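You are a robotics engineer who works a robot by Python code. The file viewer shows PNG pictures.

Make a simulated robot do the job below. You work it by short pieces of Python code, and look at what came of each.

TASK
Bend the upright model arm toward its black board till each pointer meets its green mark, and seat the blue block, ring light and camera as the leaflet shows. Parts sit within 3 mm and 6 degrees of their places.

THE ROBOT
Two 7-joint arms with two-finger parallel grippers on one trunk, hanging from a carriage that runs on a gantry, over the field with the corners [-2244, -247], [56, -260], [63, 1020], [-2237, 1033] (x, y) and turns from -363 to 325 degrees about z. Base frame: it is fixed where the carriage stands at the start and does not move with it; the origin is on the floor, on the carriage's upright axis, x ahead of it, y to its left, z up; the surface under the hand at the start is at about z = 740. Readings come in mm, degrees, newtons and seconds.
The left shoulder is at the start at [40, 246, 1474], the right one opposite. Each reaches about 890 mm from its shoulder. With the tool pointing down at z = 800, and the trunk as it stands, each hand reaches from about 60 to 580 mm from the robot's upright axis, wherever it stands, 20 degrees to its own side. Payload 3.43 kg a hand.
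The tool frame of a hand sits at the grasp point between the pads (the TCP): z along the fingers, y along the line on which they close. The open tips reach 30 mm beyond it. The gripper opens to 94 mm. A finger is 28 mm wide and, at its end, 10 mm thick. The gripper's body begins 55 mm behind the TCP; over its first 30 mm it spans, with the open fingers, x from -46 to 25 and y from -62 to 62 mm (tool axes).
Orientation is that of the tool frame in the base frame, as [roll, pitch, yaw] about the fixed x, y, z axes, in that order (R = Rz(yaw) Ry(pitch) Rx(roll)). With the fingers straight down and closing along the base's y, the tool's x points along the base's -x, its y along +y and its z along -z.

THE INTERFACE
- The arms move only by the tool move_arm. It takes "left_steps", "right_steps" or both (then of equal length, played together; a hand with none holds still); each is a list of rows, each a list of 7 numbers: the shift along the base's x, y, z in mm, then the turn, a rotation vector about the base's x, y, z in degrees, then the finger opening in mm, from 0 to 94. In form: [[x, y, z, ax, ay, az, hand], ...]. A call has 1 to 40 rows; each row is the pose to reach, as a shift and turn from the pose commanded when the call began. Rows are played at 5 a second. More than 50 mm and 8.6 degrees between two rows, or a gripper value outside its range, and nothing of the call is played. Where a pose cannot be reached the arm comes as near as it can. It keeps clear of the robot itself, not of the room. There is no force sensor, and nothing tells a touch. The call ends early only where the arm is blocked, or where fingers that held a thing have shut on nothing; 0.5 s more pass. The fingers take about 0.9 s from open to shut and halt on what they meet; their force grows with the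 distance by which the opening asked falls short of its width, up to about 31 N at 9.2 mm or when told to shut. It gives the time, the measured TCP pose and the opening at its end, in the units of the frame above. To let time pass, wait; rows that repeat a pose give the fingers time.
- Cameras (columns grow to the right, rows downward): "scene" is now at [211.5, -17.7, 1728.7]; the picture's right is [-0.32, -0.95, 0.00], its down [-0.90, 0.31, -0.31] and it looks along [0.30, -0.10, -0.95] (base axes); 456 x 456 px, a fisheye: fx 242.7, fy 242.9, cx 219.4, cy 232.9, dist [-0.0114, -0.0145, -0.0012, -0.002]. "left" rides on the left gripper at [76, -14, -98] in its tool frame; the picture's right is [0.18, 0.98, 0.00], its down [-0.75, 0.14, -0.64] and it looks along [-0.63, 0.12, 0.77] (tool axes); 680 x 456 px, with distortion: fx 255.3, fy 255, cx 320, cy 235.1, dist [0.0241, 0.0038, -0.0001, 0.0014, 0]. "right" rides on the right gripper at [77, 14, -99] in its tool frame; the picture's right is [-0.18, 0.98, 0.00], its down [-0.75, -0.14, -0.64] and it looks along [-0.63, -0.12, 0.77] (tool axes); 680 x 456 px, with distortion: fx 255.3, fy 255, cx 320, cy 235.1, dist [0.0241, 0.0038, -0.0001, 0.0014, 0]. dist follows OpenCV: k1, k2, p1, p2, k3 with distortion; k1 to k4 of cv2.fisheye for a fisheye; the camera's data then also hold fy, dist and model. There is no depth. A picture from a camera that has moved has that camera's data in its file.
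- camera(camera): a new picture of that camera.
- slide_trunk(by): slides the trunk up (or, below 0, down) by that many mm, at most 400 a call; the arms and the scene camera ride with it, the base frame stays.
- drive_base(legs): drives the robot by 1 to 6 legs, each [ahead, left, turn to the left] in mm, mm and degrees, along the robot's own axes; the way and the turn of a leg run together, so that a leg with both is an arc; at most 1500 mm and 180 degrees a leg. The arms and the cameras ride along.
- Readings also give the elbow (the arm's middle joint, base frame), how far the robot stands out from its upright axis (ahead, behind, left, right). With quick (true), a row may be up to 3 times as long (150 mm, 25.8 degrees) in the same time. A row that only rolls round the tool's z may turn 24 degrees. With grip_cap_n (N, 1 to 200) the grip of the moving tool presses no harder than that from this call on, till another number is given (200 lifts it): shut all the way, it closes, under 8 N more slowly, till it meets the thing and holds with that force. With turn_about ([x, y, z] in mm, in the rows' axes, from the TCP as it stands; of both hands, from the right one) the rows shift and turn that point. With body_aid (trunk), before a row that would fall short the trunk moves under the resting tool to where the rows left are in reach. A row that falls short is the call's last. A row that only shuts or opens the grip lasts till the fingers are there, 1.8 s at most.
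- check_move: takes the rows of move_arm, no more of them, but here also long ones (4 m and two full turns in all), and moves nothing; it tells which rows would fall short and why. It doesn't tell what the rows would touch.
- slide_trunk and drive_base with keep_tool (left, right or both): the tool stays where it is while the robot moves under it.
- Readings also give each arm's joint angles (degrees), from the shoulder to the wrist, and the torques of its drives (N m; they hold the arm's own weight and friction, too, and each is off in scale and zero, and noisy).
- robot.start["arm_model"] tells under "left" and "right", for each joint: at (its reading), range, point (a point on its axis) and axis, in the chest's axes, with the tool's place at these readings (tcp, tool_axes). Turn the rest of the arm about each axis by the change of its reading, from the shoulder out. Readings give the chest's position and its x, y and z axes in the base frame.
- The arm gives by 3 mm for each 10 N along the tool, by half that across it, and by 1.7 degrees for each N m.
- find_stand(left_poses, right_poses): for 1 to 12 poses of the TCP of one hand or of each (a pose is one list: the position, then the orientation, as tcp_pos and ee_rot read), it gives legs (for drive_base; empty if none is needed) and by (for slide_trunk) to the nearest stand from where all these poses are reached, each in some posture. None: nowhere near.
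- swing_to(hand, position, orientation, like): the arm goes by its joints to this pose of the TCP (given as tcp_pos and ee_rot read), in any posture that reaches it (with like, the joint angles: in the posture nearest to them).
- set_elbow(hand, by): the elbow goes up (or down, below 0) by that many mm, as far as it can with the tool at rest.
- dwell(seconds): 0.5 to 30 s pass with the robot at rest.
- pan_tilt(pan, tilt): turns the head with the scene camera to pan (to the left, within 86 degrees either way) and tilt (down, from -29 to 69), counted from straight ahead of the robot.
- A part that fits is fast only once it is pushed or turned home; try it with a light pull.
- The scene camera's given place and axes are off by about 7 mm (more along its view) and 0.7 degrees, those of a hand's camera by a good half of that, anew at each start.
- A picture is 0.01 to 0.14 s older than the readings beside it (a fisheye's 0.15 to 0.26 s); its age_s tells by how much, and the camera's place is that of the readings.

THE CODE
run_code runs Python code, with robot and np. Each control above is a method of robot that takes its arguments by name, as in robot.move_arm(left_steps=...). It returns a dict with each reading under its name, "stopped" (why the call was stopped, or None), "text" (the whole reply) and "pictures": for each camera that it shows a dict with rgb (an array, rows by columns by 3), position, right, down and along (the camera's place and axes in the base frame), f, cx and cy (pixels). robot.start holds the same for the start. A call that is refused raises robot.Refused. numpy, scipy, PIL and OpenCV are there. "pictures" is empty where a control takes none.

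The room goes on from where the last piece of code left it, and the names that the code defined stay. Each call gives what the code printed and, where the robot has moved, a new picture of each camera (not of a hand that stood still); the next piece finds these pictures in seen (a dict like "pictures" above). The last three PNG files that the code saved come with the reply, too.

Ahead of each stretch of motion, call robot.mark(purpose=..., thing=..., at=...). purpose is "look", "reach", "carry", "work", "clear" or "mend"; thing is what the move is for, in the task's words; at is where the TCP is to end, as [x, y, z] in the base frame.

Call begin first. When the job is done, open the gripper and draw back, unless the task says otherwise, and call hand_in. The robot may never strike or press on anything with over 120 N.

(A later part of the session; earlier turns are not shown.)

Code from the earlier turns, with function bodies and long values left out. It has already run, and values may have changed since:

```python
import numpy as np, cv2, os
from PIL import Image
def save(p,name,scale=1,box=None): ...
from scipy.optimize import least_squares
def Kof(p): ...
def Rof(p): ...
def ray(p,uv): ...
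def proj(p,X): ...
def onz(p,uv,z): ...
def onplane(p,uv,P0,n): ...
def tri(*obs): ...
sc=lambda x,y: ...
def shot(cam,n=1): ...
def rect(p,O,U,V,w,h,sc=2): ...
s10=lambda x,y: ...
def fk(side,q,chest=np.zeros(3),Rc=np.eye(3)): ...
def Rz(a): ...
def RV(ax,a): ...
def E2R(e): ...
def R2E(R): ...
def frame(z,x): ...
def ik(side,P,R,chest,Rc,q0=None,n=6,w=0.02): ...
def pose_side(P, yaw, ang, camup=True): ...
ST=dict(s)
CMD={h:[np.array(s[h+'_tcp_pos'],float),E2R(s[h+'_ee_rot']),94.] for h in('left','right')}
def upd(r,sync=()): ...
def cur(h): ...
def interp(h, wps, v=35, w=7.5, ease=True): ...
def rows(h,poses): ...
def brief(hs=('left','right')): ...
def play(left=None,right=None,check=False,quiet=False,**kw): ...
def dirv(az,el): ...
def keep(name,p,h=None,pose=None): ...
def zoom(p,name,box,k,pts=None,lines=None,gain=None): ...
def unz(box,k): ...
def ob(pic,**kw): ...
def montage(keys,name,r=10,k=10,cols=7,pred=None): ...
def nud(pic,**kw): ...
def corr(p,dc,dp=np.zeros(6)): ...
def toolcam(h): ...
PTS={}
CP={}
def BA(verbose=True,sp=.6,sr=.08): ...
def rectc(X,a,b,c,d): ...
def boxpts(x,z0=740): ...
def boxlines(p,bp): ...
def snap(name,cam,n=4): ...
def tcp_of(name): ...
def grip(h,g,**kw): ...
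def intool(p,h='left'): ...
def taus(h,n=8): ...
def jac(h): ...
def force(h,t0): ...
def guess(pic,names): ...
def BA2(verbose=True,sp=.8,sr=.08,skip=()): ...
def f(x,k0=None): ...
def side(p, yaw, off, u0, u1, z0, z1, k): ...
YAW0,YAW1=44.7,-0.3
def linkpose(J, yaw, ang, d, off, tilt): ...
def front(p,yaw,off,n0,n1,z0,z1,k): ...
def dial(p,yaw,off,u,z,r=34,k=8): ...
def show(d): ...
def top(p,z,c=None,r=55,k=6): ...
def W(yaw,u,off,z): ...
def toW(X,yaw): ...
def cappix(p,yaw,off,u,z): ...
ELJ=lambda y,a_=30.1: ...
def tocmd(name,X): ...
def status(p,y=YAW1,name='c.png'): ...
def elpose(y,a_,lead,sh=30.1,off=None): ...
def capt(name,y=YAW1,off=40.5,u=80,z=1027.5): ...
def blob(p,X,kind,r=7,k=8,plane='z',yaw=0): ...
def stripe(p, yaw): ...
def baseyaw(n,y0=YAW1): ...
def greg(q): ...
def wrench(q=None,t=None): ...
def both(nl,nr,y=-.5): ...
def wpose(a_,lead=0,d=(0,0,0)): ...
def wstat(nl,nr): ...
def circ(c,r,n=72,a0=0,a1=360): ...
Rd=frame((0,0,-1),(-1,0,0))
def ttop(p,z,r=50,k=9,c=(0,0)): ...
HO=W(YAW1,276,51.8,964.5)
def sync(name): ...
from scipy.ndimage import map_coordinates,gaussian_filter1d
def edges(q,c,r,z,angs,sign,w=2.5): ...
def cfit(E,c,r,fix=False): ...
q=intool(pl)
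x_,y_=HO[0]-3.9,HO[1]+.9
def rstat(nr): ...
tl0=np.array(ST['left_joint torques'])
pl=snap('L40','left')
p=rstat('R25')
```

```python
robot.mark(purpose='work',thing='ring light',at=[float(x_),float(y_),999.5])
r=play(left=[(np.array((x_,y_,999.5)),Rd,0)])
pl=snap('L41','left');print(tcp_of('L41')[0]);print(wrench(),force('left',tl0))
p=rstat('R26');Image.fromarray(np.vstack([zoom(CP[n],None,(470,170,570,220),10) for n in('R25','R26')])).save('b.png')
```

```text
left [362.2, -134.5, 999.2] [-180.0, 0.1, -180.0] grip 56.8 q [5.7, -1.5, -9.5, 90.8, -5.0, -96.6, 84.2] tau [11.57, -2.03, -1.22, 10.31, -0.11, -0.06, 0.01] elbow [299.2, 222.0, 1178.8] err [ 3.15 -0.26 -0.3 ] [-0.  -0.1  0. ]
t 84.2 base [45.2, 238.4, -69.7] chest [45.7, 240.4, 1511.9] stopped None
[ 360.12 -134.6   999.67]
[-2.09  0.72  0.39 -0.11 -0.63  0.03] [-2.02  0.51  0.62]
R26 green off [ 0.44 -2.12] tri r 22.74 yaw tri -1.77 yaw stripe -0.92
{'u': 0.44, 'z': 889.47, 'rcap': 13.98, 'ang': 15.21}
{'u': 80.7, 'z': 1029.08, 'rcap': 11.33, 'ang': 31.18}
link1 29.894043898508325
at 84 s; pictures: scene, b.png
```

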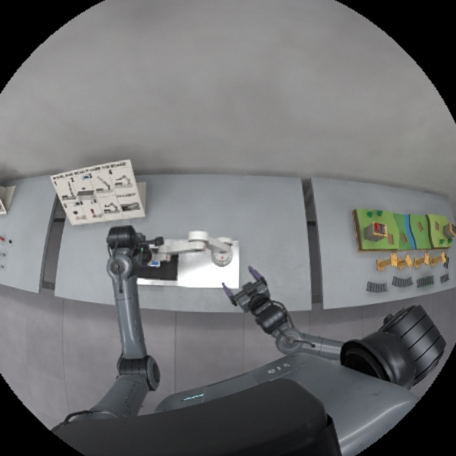

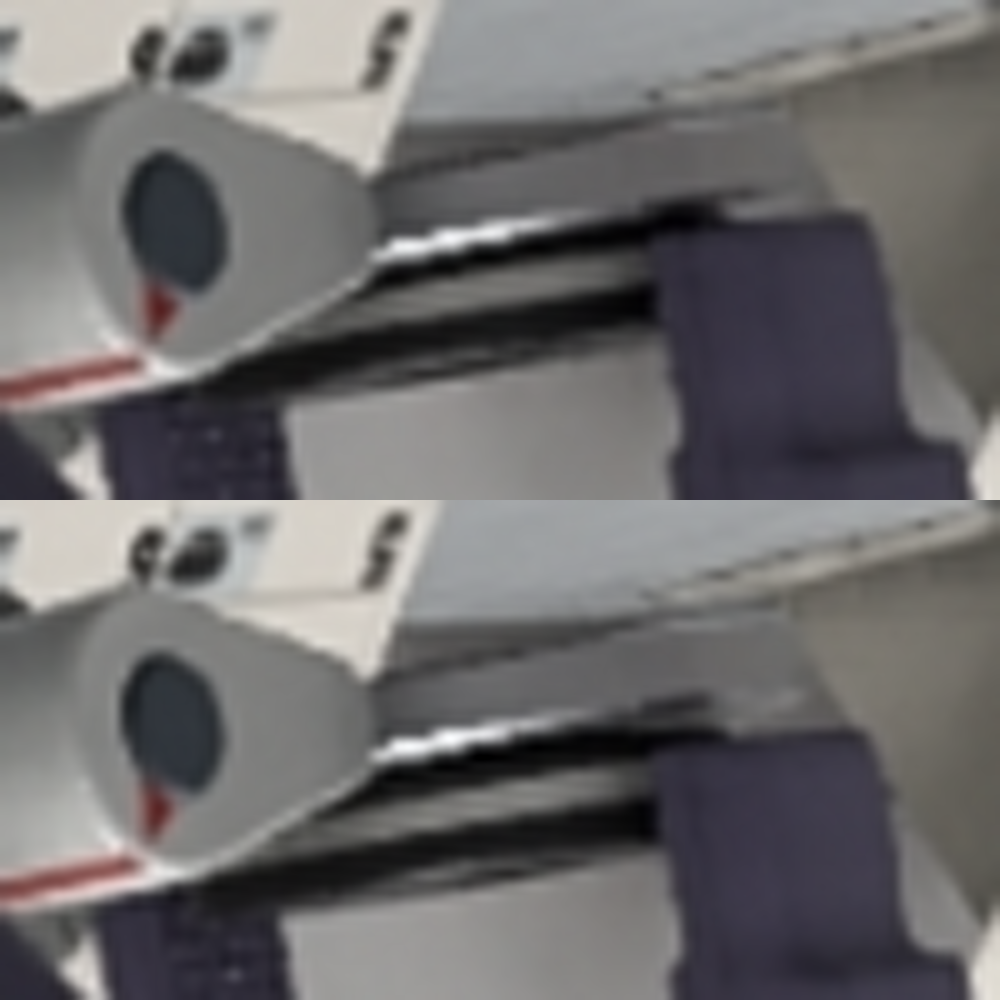

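```python
robot.mark(purpose='work',thing='ring light',at=[float(x_),float(y_),997.5])
r=play(left=[(np.array((x_,y_,z)),Rd,0) for z in(997,995.6,997.2)],quiet=True)
robot.mark(purpose='clear',thing='ring light',at=[float(x_+3),float(y_),1030])
r=play(left=[(np.array((x_,y_,997.2)),Rd,72),(np.array((x_,y_,1012)),Rd,74),(np.array((x_+3,y_,1030)),Rd,74)])
pl=snap('L42','left');print(tcp_of('L42')[0])
save(np.hstack([top(pl,977.5,HO,r=45,k=8),top(pl,964.5,HO,r=45,k=8)]),'a.png')
p=rstat('R27');Image.fromarray(np.vstack([zoom(CP[n],None,(470,170,570,220),10) for n in('R25','R27')])).save('b.png')
KC=PTS['knob'][:2]
def camlines(p,c,z0=740): return [proj(p,circ((c[0],c[1],z0+z),r)) for z,r in[(0,12),(27,17.7),(70,17.7),(75,6)]]
Image.fromarray(np.hstack([zoom(CP['L33'],None,(460,105,630,235),4,lines=camlines(CP['L33'],KC)),zoom(CP['L2'],None,(20,0,200,130),4,lines=camlines(CP['L2'],KC))])).save('c.png')
```

```text
left [364.5, -134.5, 1028.0] [-180.0, 0.1, -180.0] grip 74.9 q [6.3, -1.8, -8.9, 94.7, -4.7, -101.2, 83.3] tau [12.47, -1.14, -0.32, 9.78, -0.05, 0.03, 0.0] elbow [299.4, 220.2, 1175.9] err [ 2.45 -0.26 -2.  ] [-0.  -0.1  0. ]
t 86.9 base [45.1, 238.4, -69.7] chest [45.6, 240.3, 1512.0] stopped None
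[ 364.27 -134.8  1027.97]
R27 green off [ 0.39 -2.06] tri r 22.76 yaw tri -1.76 yaw stripe -0.96
{'u': 0.48, 'z': 889.44, 'rcap': 13.95, 'ang': 15.21}
{'u': 80.71, 'z': 1029.08, 'rcap': 11.33, 'ang': 31.0}
link1 29.879471412536695
at 87 s; pictures: scene, left, a.png, b.png, c.png
```

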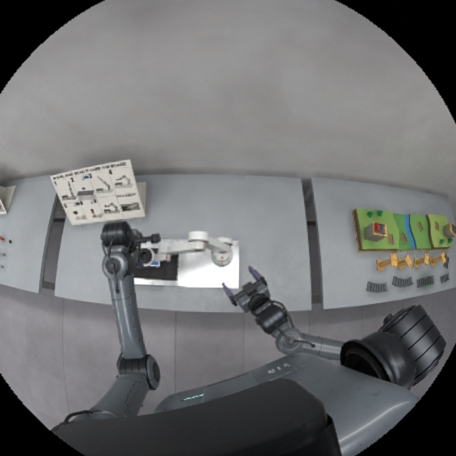

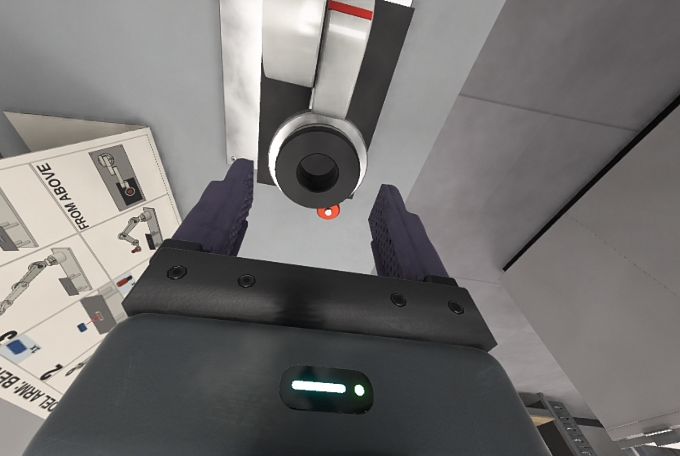

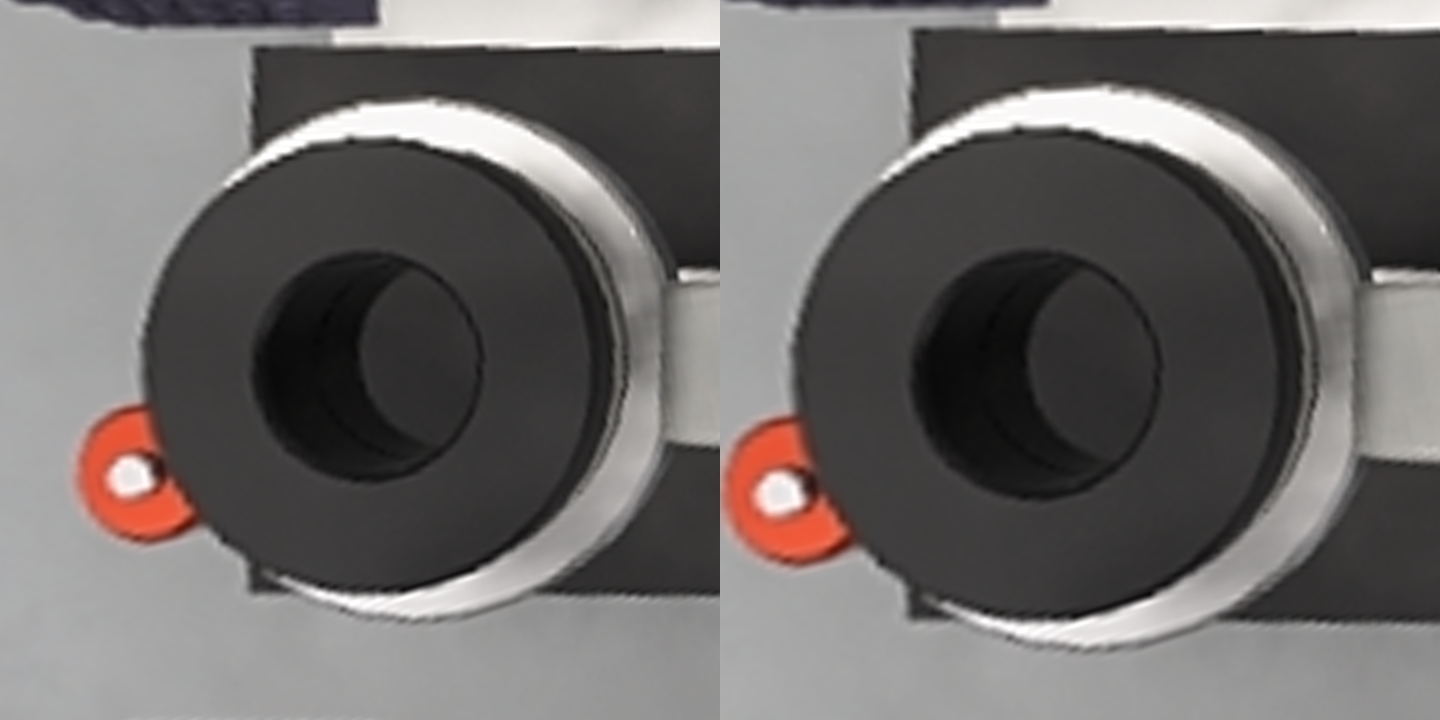

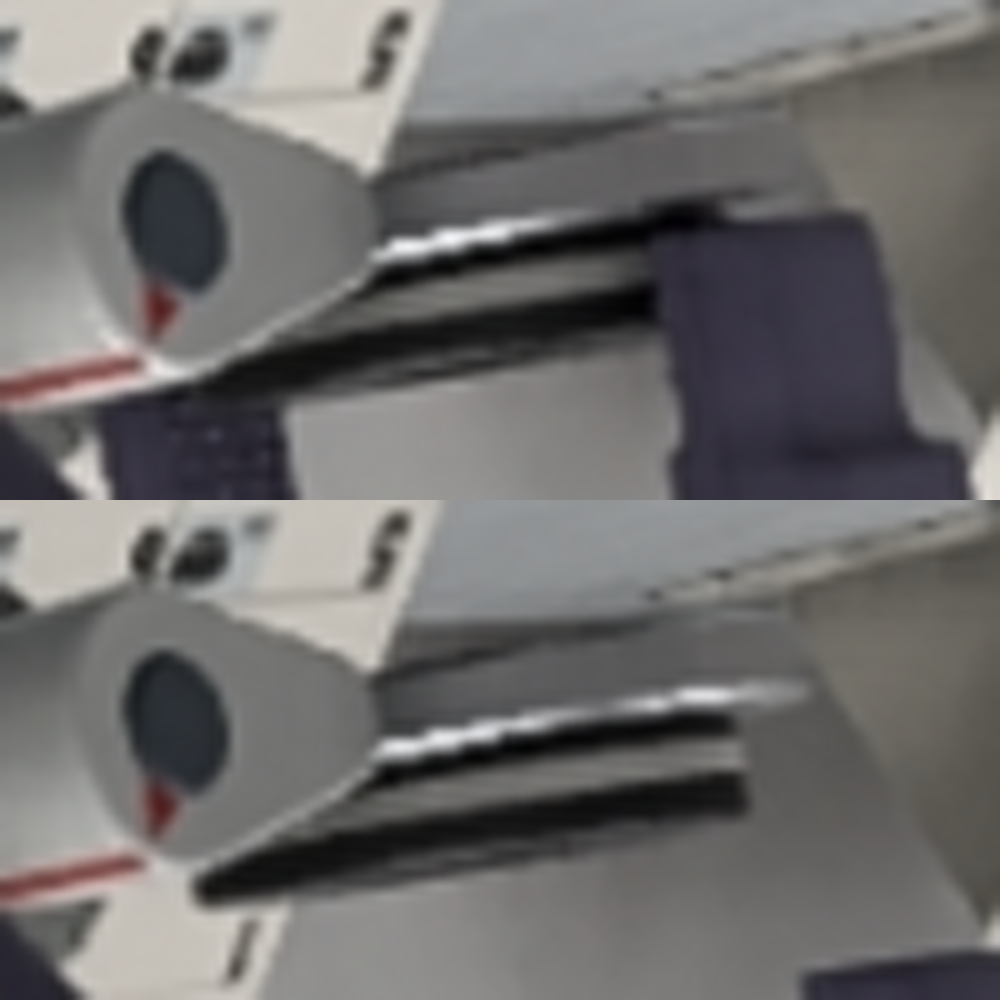

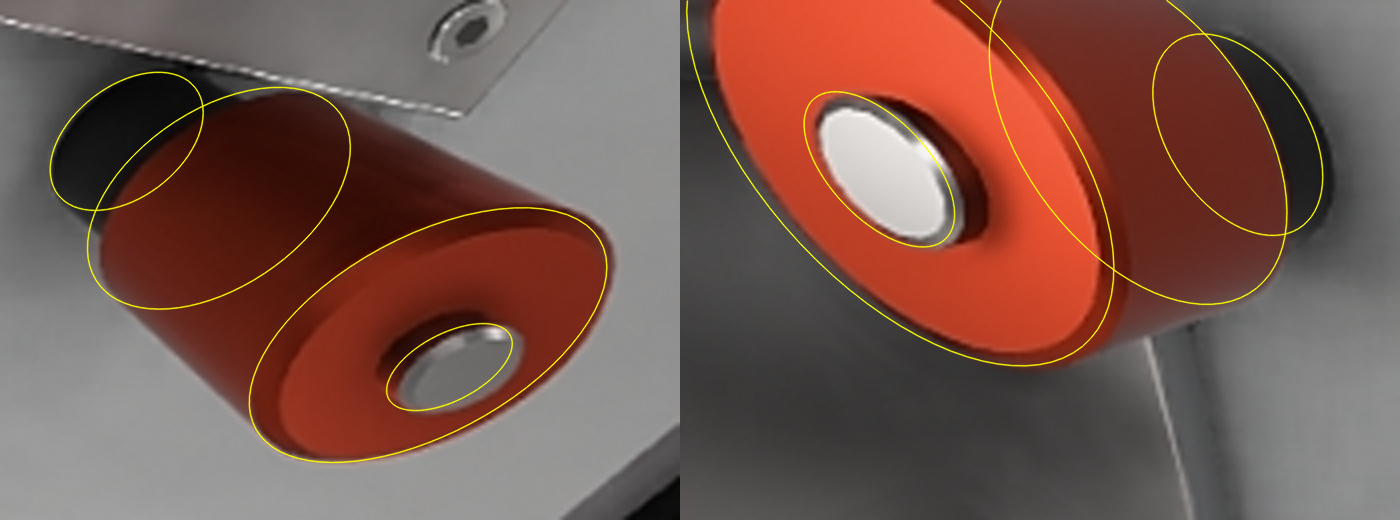

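```python
Rk=lambda az:frame((0,0,-1),dirv(az,0))
KC=np.array([502.2,-94.])
robot.mark(purpose='reach',thing='camera',at=[502.2,-94,818])
lp=interp('left',[((440,-112,1028),Rk(135),68),((497,-96,975),Rk(85),62),((*KC,880),Rk(25),58),((*KC,852),Rk(20),58)],v=28,w=8.3)
play(left=lp+[(np.array((*KC,816)),Rk(20),58)],check=True)
r=play(left=lp)
pl=snap('L43','left');print(tcp_of('L43')[0])
save(np.hstack([top(pl,810,KC,r=45,k=8),ttop(pl,42,r=45,k=8)]),'a.png')
```

```text
CHECK 21 every row is in reach
left [501.7, -95.5, 850.3] [-179.7, 0.1, 20.2] grip 57.6 q [20.8, 18.7, -16.6, 48.9, -45.5, -56.7, -40.1] tau [14.49, 5.57, 3.16, 8.02, -0.02, -0.1, 0.0] elbow [434.1, 187.7, 1220.7] err [-0.5 -1.5 -1.7] [0.25 0.2  0.2 ]
t 91.4 base [45.2, 238.4, -69.7] chest [45.6, 240.4, 1512.0] stopped None
[502.72 -94.87 851.29]
at 91 s; pictures: scene, left, a.png
```

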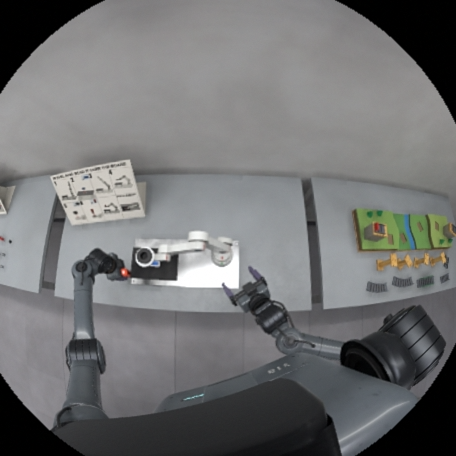

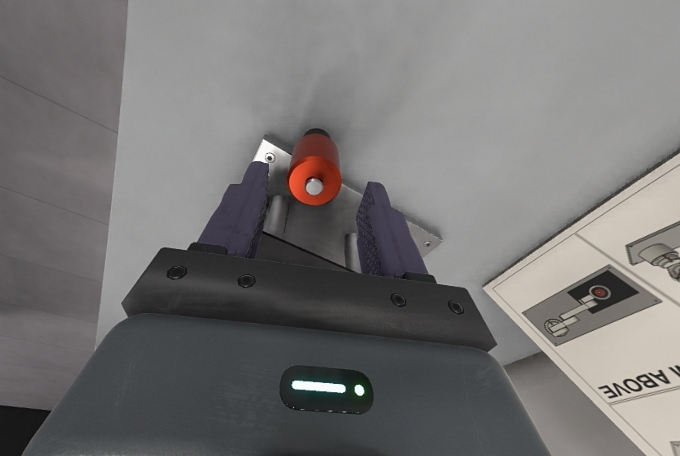

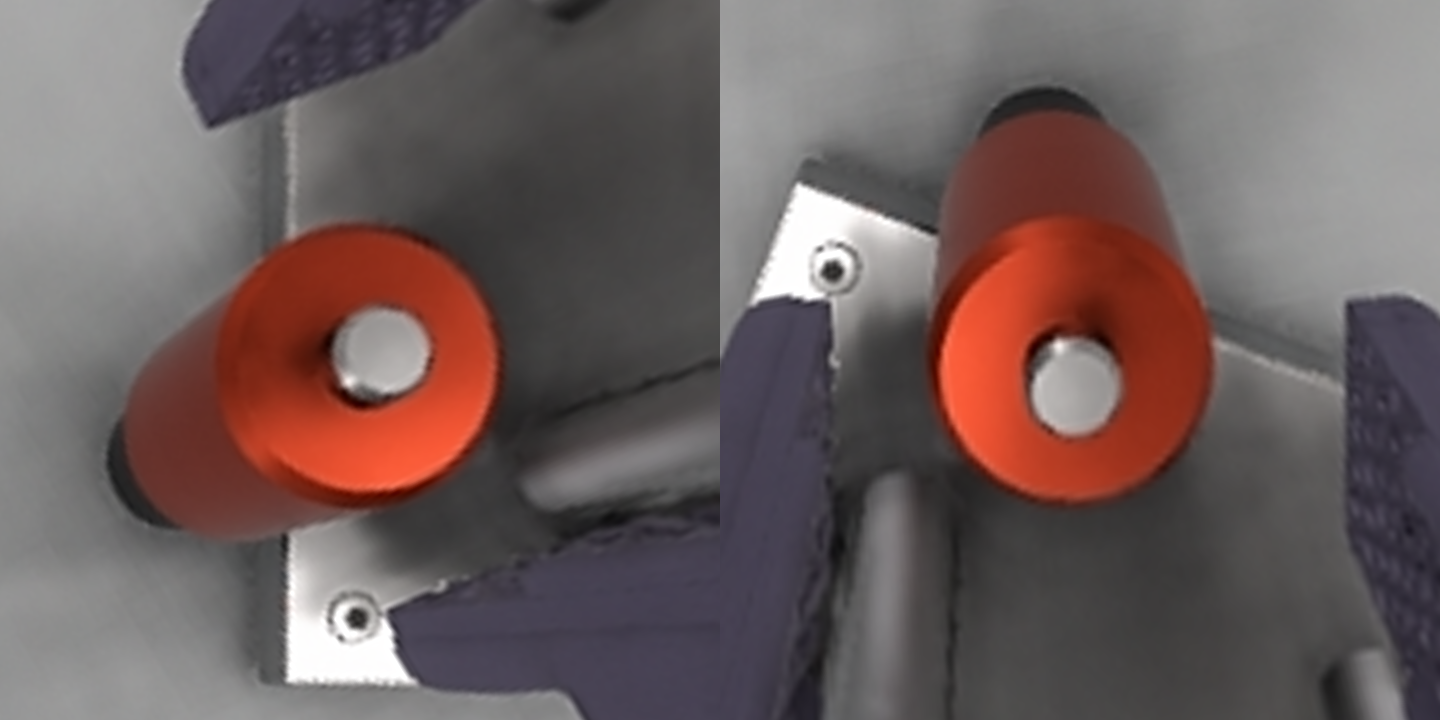

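```python
K2=KC+[-.5,.8]
r=play(left=interp('left',[((*K2,815),Rk(20),52)],v=14)+[(np.array((*K2,815)),Rk(20),0)],grip_cap_n=20)
pl=snap('L44','left');print(tcp_of('L44')[0]);i0=ttop(pl,5,r=45,k=8)
if 30<ST['left_grip_width']<40:
    robot.mark(purpose='carry',thing='camera',at=[362,-134.4,1025])
    lp=interp('left',[((*K2,880),Rk(20),0),((495,-97,990),Rk(20),0),((462,-107,1055),Rk(20),0),((420,-120,1076),Rk(20),0),((361,-134.4,1074),Rk(20),0)],v=28)
    r=play(left=lp)
    pl=snap('L45','left');print(tcp_of('L45')[0],wrench())
    save(np.hstack([i0,ttop(pl,5,r=45,k=8)]),'a.png');save(ttop(pl,96.5,r=60,k=8),'b.png')
    p=rstat('R28');zoom(p,'c.png',(470,170,580,280),8)
```

```text
left [504.4, -94.8, 815.0] [-179.7, 0.1, 20.1] grip 35.7 q [25.1, 16.6, -20.9, 36.0, -37.4, -49.3, -47.1] tau [15.14, 5.08, 2.38, 7.3, -0.04, 0.02, -0.03] elbow [428.3, 164.0, 1225.3] err [ 2.7 -1.6  0. ] [0.25 0.2  0.1 ]
t 93.6 base [45.2, 238.4, -69.7] chest [45.6, 240.3, 1512.0] stopped None
[503.96 -94.66 815.04]
left [359.8, -136.4, 1072.1] [-179.7, 0.0, 20.2] grip 35.7 q [75.9, 31.8, -101.3, 92.2, -71.7, -12.4, 59.3] tau [19.78, 1.55, 8.99, 2.22, 0.01, 0.07, -0.07] elbow [533.0, 66.6, 1432.0] err [-1.2 -2.  -1.9] [0.28 0.1  0.2 ]
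t 98.4 base [45.2, 238.4, -69.7] chest [45.6, 240.4, 1512.3] stopped None
[ 361.05 -137.33 1071.62] [ 1.93 -2.03 -0.19  0.41  0.52 -0.07]
R28 green off [ 0.68 -1.95] tri r 22.8 yaw tri -1.76 yaw stripe -0.9
{'u': 0.4, 'z': 889.37, 'rcap': 13.95, 'ang': 15.38}
{'u': 80.54, 'z': 1029.13, 'rcap': 11.36, 'ang': 30.98}
link1 29.830457893395
at 98 s; pictures: scene, left, a.png, b.png, c.png
```

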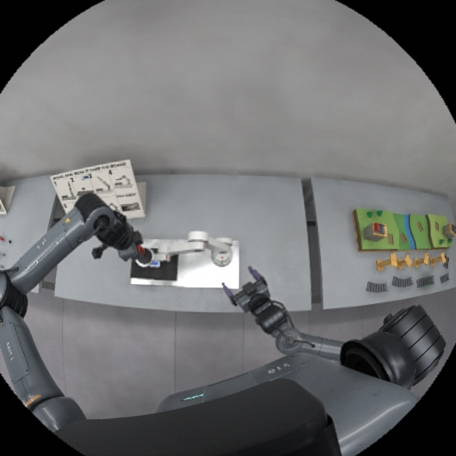

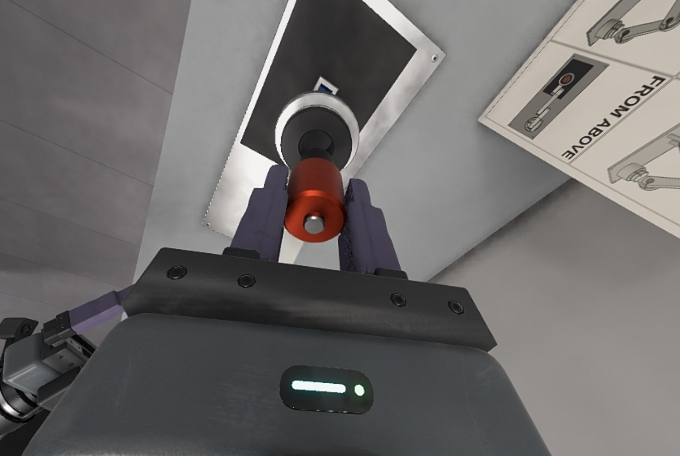

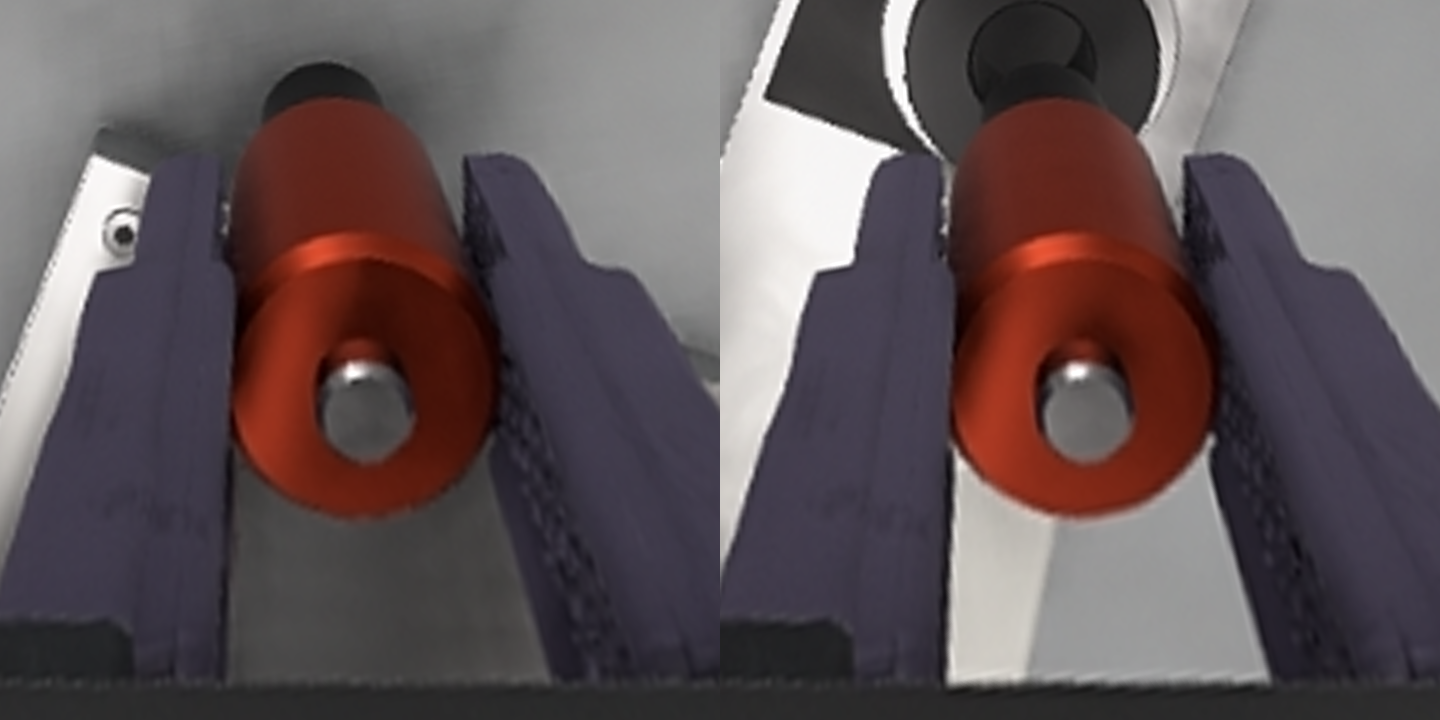

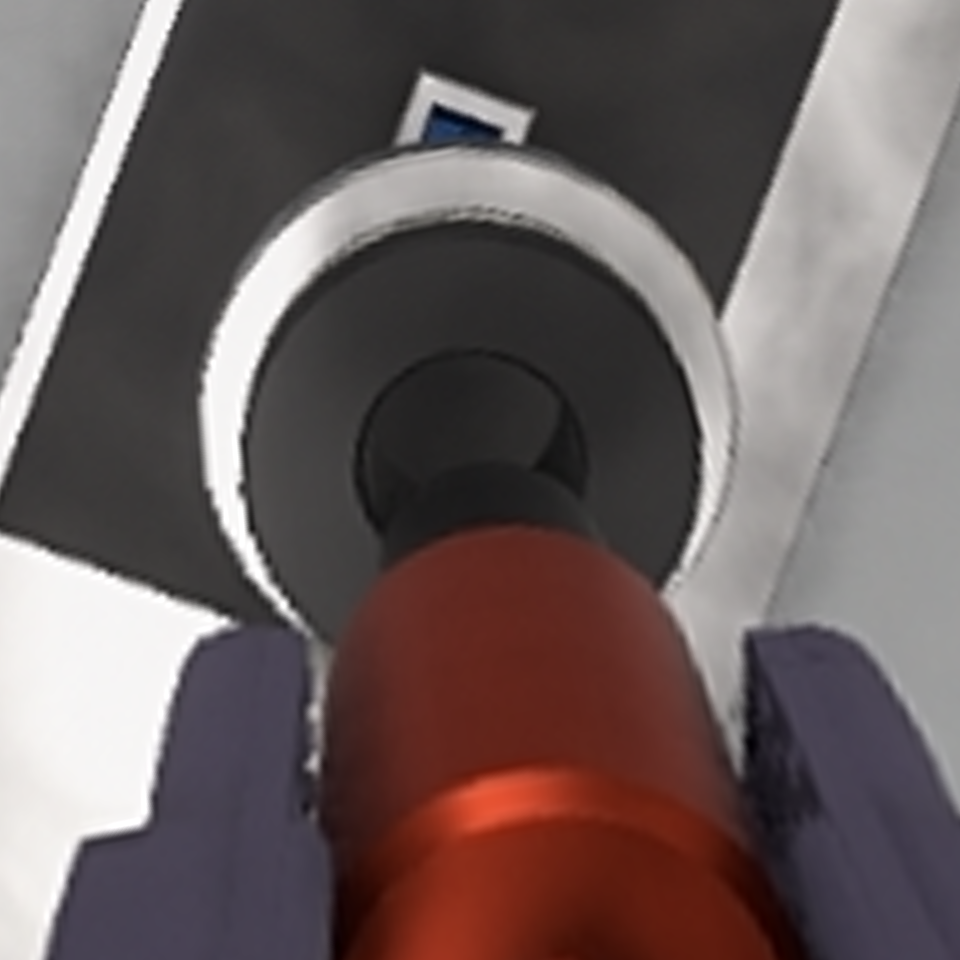

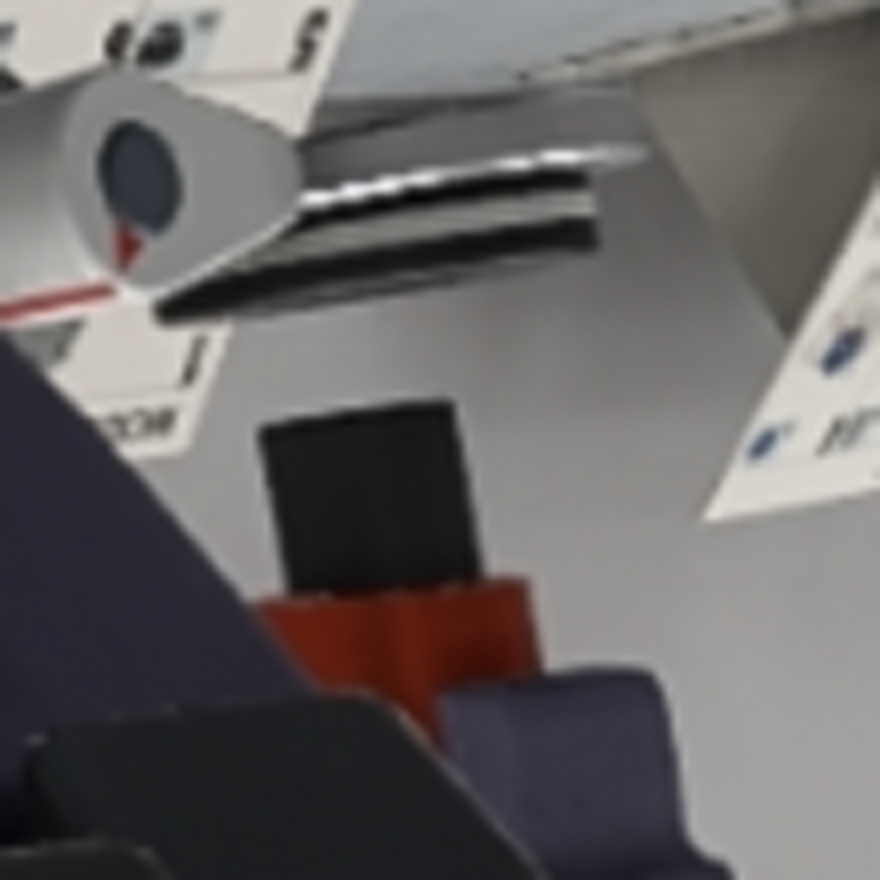

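```python
q=intool(CP['L44']);qr=dict(q);f_=q['rgb'].astype(float);qr['gray']=f_[...,0]-f_[...,1]
print('lens',cfit(edges(q,(-3,0),12,75,np.arange(-55,56,5),1,2.5),(-3,0),12))
print('body bottom',cfit(edges(qr,(-3,0),18,47,np.arange(-70,71,5),-1,2.5),(-3,0),18))
print('top far',cfit(edges(qr,(-3.5,0),16.4,5,np.arange(115,246,5),-1,2),(-3,0),16.4))
q=intool(pl)
for z in(93,94.5,96):
    print(z,'ring',cfit(edges(q,(2,-1),28.7,z,np.r_[np.arange(70,125,3),np.arange(-135,-80,3)],1,2),(2,-1),28.7),'hole',cfit(edges(q,(2.2,-1),14.5,z,np.arange(-115,95,6),1,1.2),(2,-1),14.5))
def sideview(p,c,r=45,z0=950,z1=1040,k=10):
    d=np.array([c[0],c[1],0])-p['position']*[1,1,0];d/=np.linalg.norm(d);u=np.cross([0,0,1],d)
    return rect(p,np.array([c[0],c[1],z1])+u*r,-u,(0,0,-1),2*r,z1-z0,k),u
im,u=sideview(p,(362,-134.4));print(u);save(im,'a.png')
```

```text
lens (array([-2.23,  0.12, 12.8 ]), 0.04)
body bottom (array([-2.6 ,  0.01, 17.83]), 0.05)
top far (array([-2.85,  0.11, 16.75]), 0.05)
93 ring (array([ 3.56, -1.31, 28.42]), 0.09) hole (array([ 3.13, -1.3 , 14.4 ]), 0.05)
94.5 ring (array([ 3.03, -1.27, 28.66]), 0.09) hole (array([ 2.58, -1.25, 14.52]), 0.07)
96 ring (array([ 2.42, -1.14, 28.82]), 0.09) hole (array([ 2.04, -1.18, 14.61]), 0.06)
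[ 0.46  0.89 -0.  ]
at 98 s; pictures: a.png
```

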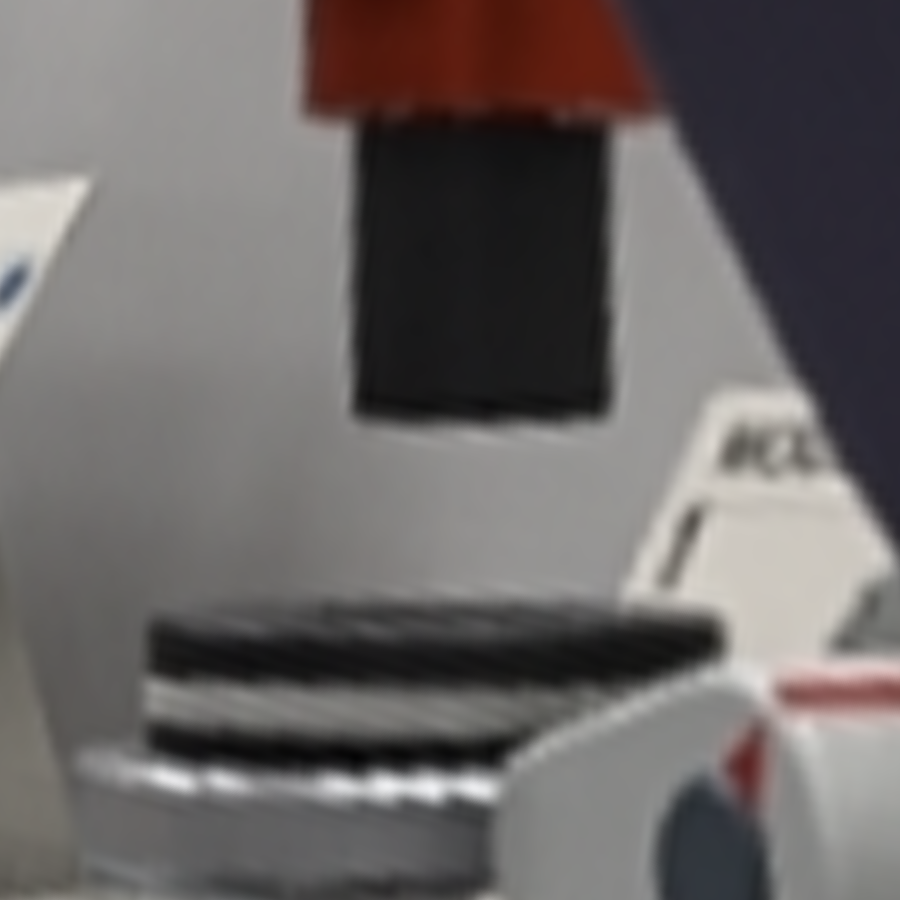

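```python
P=CMD['left'][0]+[4.07,2.86,-17.3]
r=play(left=interp('left',[(P,Rk(20),0)],v=9))
pl=snap('L46','left');print(tcp_of('L46')[0],wrench());tl0=np.array(ST['left_joint torques'])
q=intool(pl)
for z in(77,78.5):
    print(z,'ring',cfit(edges(q,(-2,0),28.7,z,np.r_[np.arange(65,110,3),np.arange(-120,-80,3)],1,2),(-2,0),28.7))
p=rstat('R29');im,u=sideview(p,(362,-134.4));save(im,'a.png');save(ttop(pl,78,r=45,k=10),'b.png')
```

```text
left [367.4, -132.4, 1057.2] [-179.7, 0.1, 20.1] grip 35.7 q [74.4, 32.5, -101.9, 91.3, -69.9, -13.2, 57.5] tau [19.84, 0.89, 8.66, 2.12, -0.11, 0.0, 0.01] elbow [537.6, 72.8, 1424.8] err [ 2.33 -0.86  0.5 ] [0.25 0.2  0.1 ]
t 99.4 base [45.1, 238.4, -69.7] chest [45.5, 240.3, 1512.3] stopped None
[ 366.97 -132.38 1057.29] [ 0.46 -4.38 -1.    1.11 -0.05  0.01]
77 ring (array([-3.68,  0.79, 28.46]), 0.08)
78.5 ring (array([-4.35,  0.9 , 28.69]), 0.1)
R29 green off [ 0.43 -2.16] tri r 22.77 yaw tri -1.8 yaw stripe -1.01
{'u': 0.51, 'z': 889.38, 'rcap': 13.93, 'ang': 15.35}
{'u': 80.69, 'z': 1029.1, 'rcap': 11.35, 'ang': 31.13}
link1 29.84987667915243
at 99 s; pictures: scene, left, a.png, b.png
```

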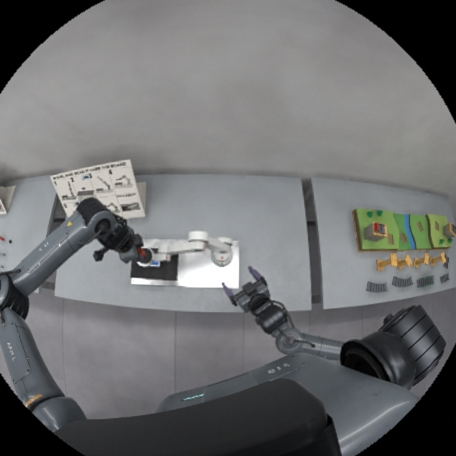

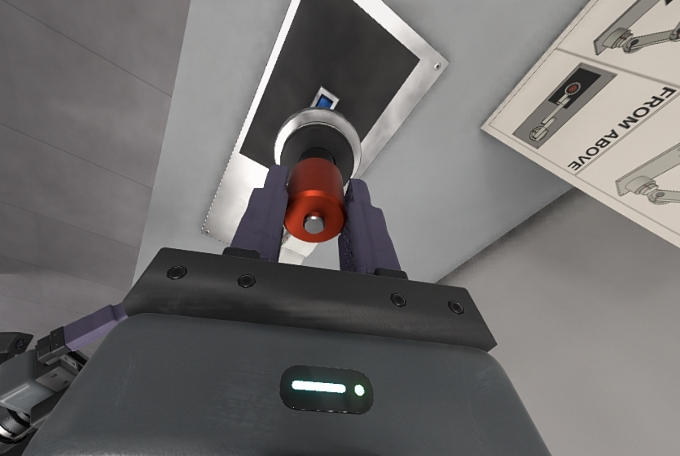

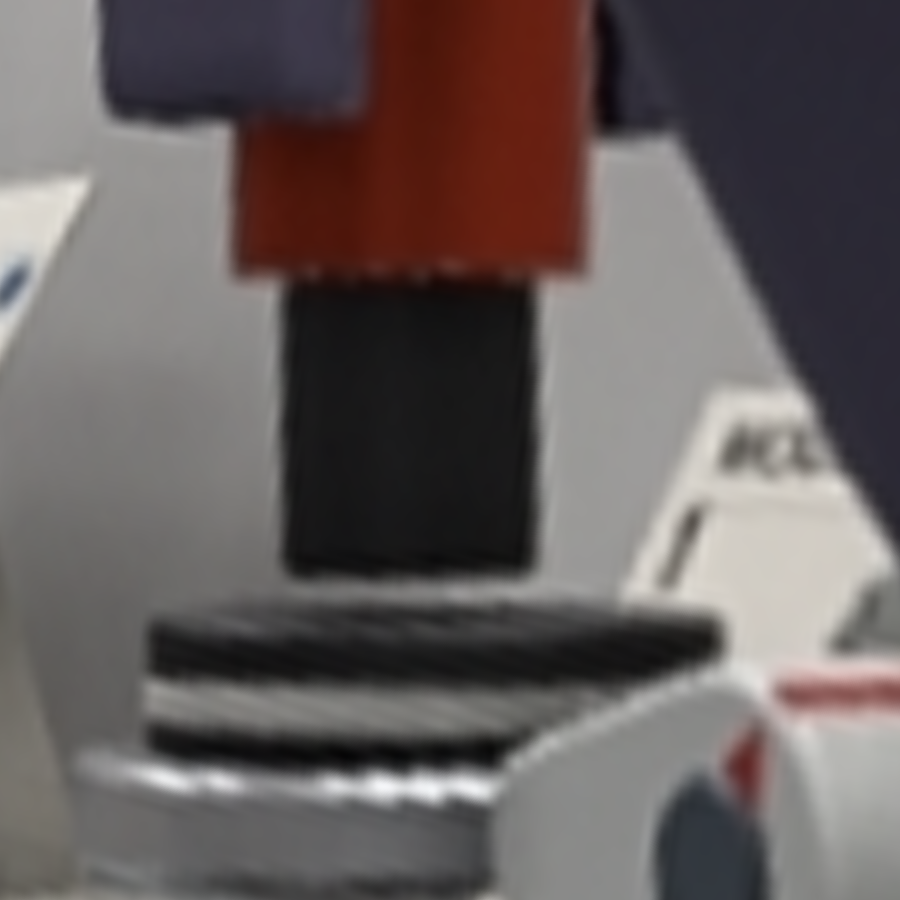

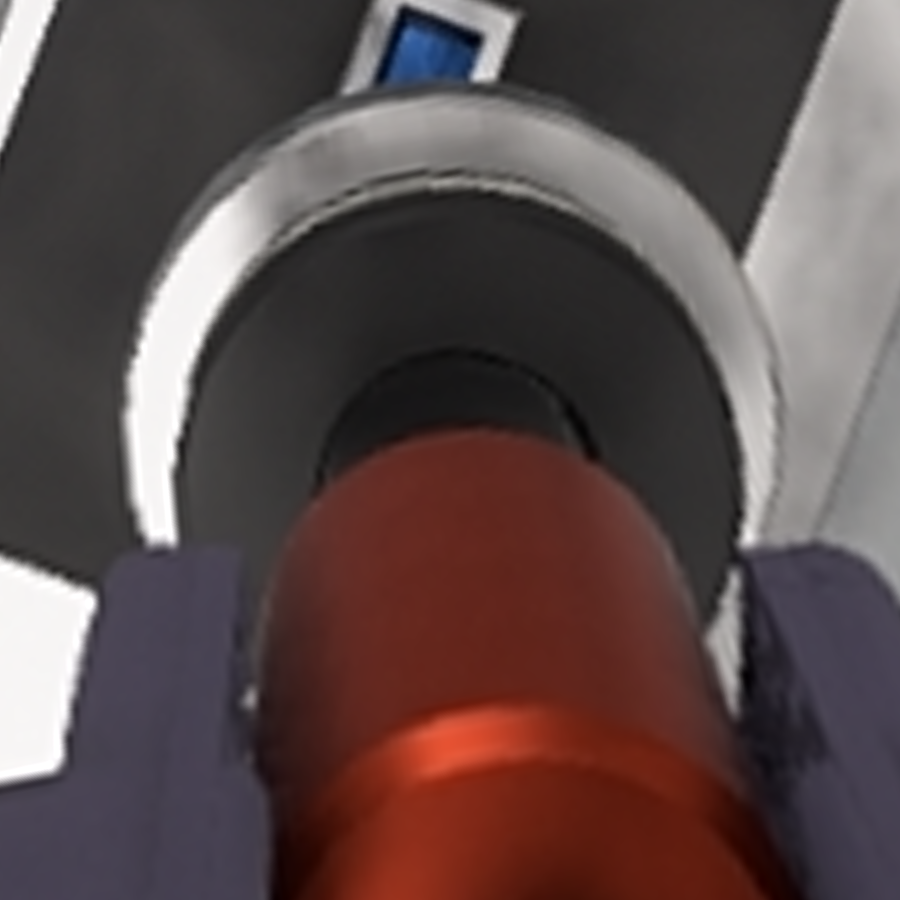

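```python
P=CMD['left'][0]+[-1.7,-1.4,-2]
r=play(left=[(P,Rk(20),0)])
def camchk(nl,nr,z):
    global pl,p
    pl=snap(nl,'left');print(tcp_of(nl)[0],wrench(),force('left',tl0));q=intool(pl)
    print(z,'ring',cfit(edges(q,(-2.5,0),28.7,z,np.r_[np.arange(65,100,3),np.arange(-100,-80,3)],1,2),(-2,0),28.7))
    p=rstat(nr);im,u=sideview(p,(362,-134.4));save(im,'a.png');save(ttop(pl,z,r=45,k=10),'b.png')
camchk('L47','R30',77.3)
```

```text
left [363.4, -133.3, 1054.5] [-179.7, 0.1, 20.1] grip 35.7 q [74.1, 32.0, -102.0, 90.8, -69.7, -13.3, 57.5] tau [19.97, 1.13, 8.34, 2.27, -0.11, -0.11, 0.0] elbow [537.8, 71.8, 1425.0] err [ 0.03 -0.36 -0.2 ] [0.25 0.2  0.1 ]
t 99.8 base [45.1, 238.4, -69.7] chest [45.4, 240.3, 1512.3] stopped None
[ 364.48 -132.42 1054.57] [ 0.84 -3.04 -0.86  0.7  -0.01 -0.  ] [ 0.3  -0.16 -0.36]
77.3 ring (array([-2.26,  0.85, 28.8 ]), 0.08)
R30 green off [-0.87  1.05] tri r 23.33 yaw tri -1.1 yaw stripe -1.06
{'u': 0.68, 'z': 888.46, 'rcap': 13.79, 'ang': 15.24}
{'u': 79.87, 'z': 1026.73, 'rcap': 11.27, 'ang': 31.21}
link1 29.800631658354742
at 100 s; pictures: scene, a.png, b.png
```

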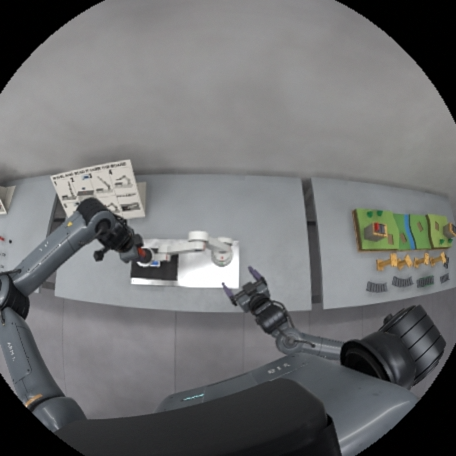

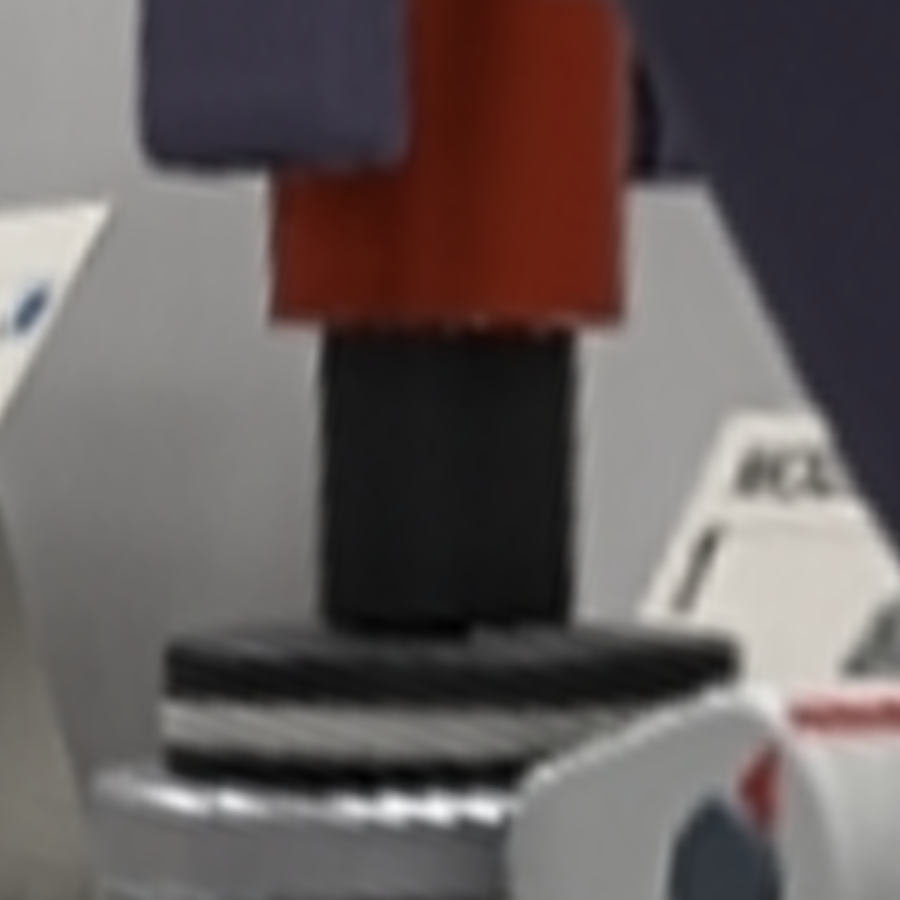

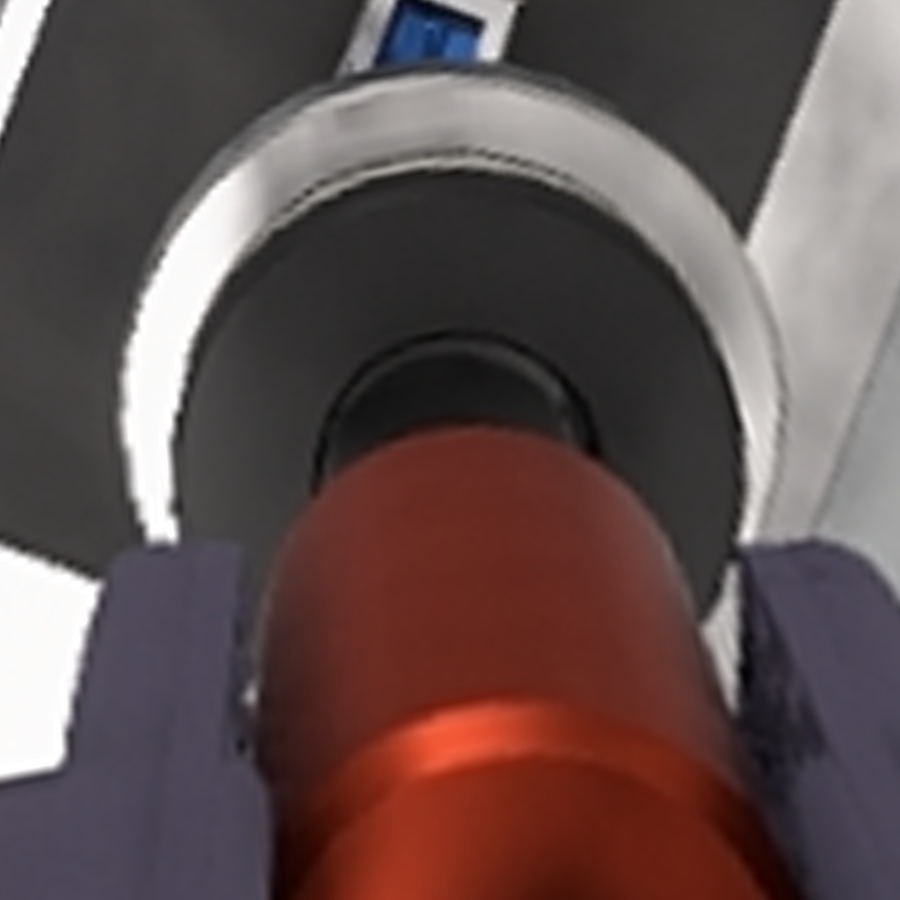

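```python
P0_=CMD['left'][0]+[.2,-.5,0]
r=play(left=[(P0_+[0,0,-d],Rk(20),0) for d in(1.5,3.5,6)])
camchk('L48','R31',71.3)
```

```text
left [365.6, -132.1, 1048.7] [-179.6, -0.1, 20.2] grip 35.7 q [73.6, 31.8, -102.2, 89.9, -69.1, -13.5, 56.8] tau [19.98, 1.48, 8.44, 2.51, 0.0, -0.09, -0.05] elbow [531.1, 70.0, 1419.1] err [2.03 1.34 0.  ] [0.41 0.04 0.2 ]
t 100.7 base [45.1, 238.4, -69.7] chest [45.5, 240.4, 1512.3] stopped None
[ 364.56 -134.9  1048.99] [ 1.45 -1.52 -0.24  0.22  0.27 -0.05] [ 0.03 -0.34 -0.34]
71.3 ring (array([-2.41,  0.32, 28.73]), 0.1)
R31 green off [-0.82  1.14] tri r 23.41 yaw tri -1.08 yaw stripe -0.96
{'u': 0.62, 'z': 888.43, 'rcap': 13.77, 'ang': 15.4}
{'u': 79.78, 'z': 1026.69, 'rcap': 11.24, 'ang': 31.12}
link1 29.793056738210637
at 101 s; pictures: scene, left, a.png, b.png
```

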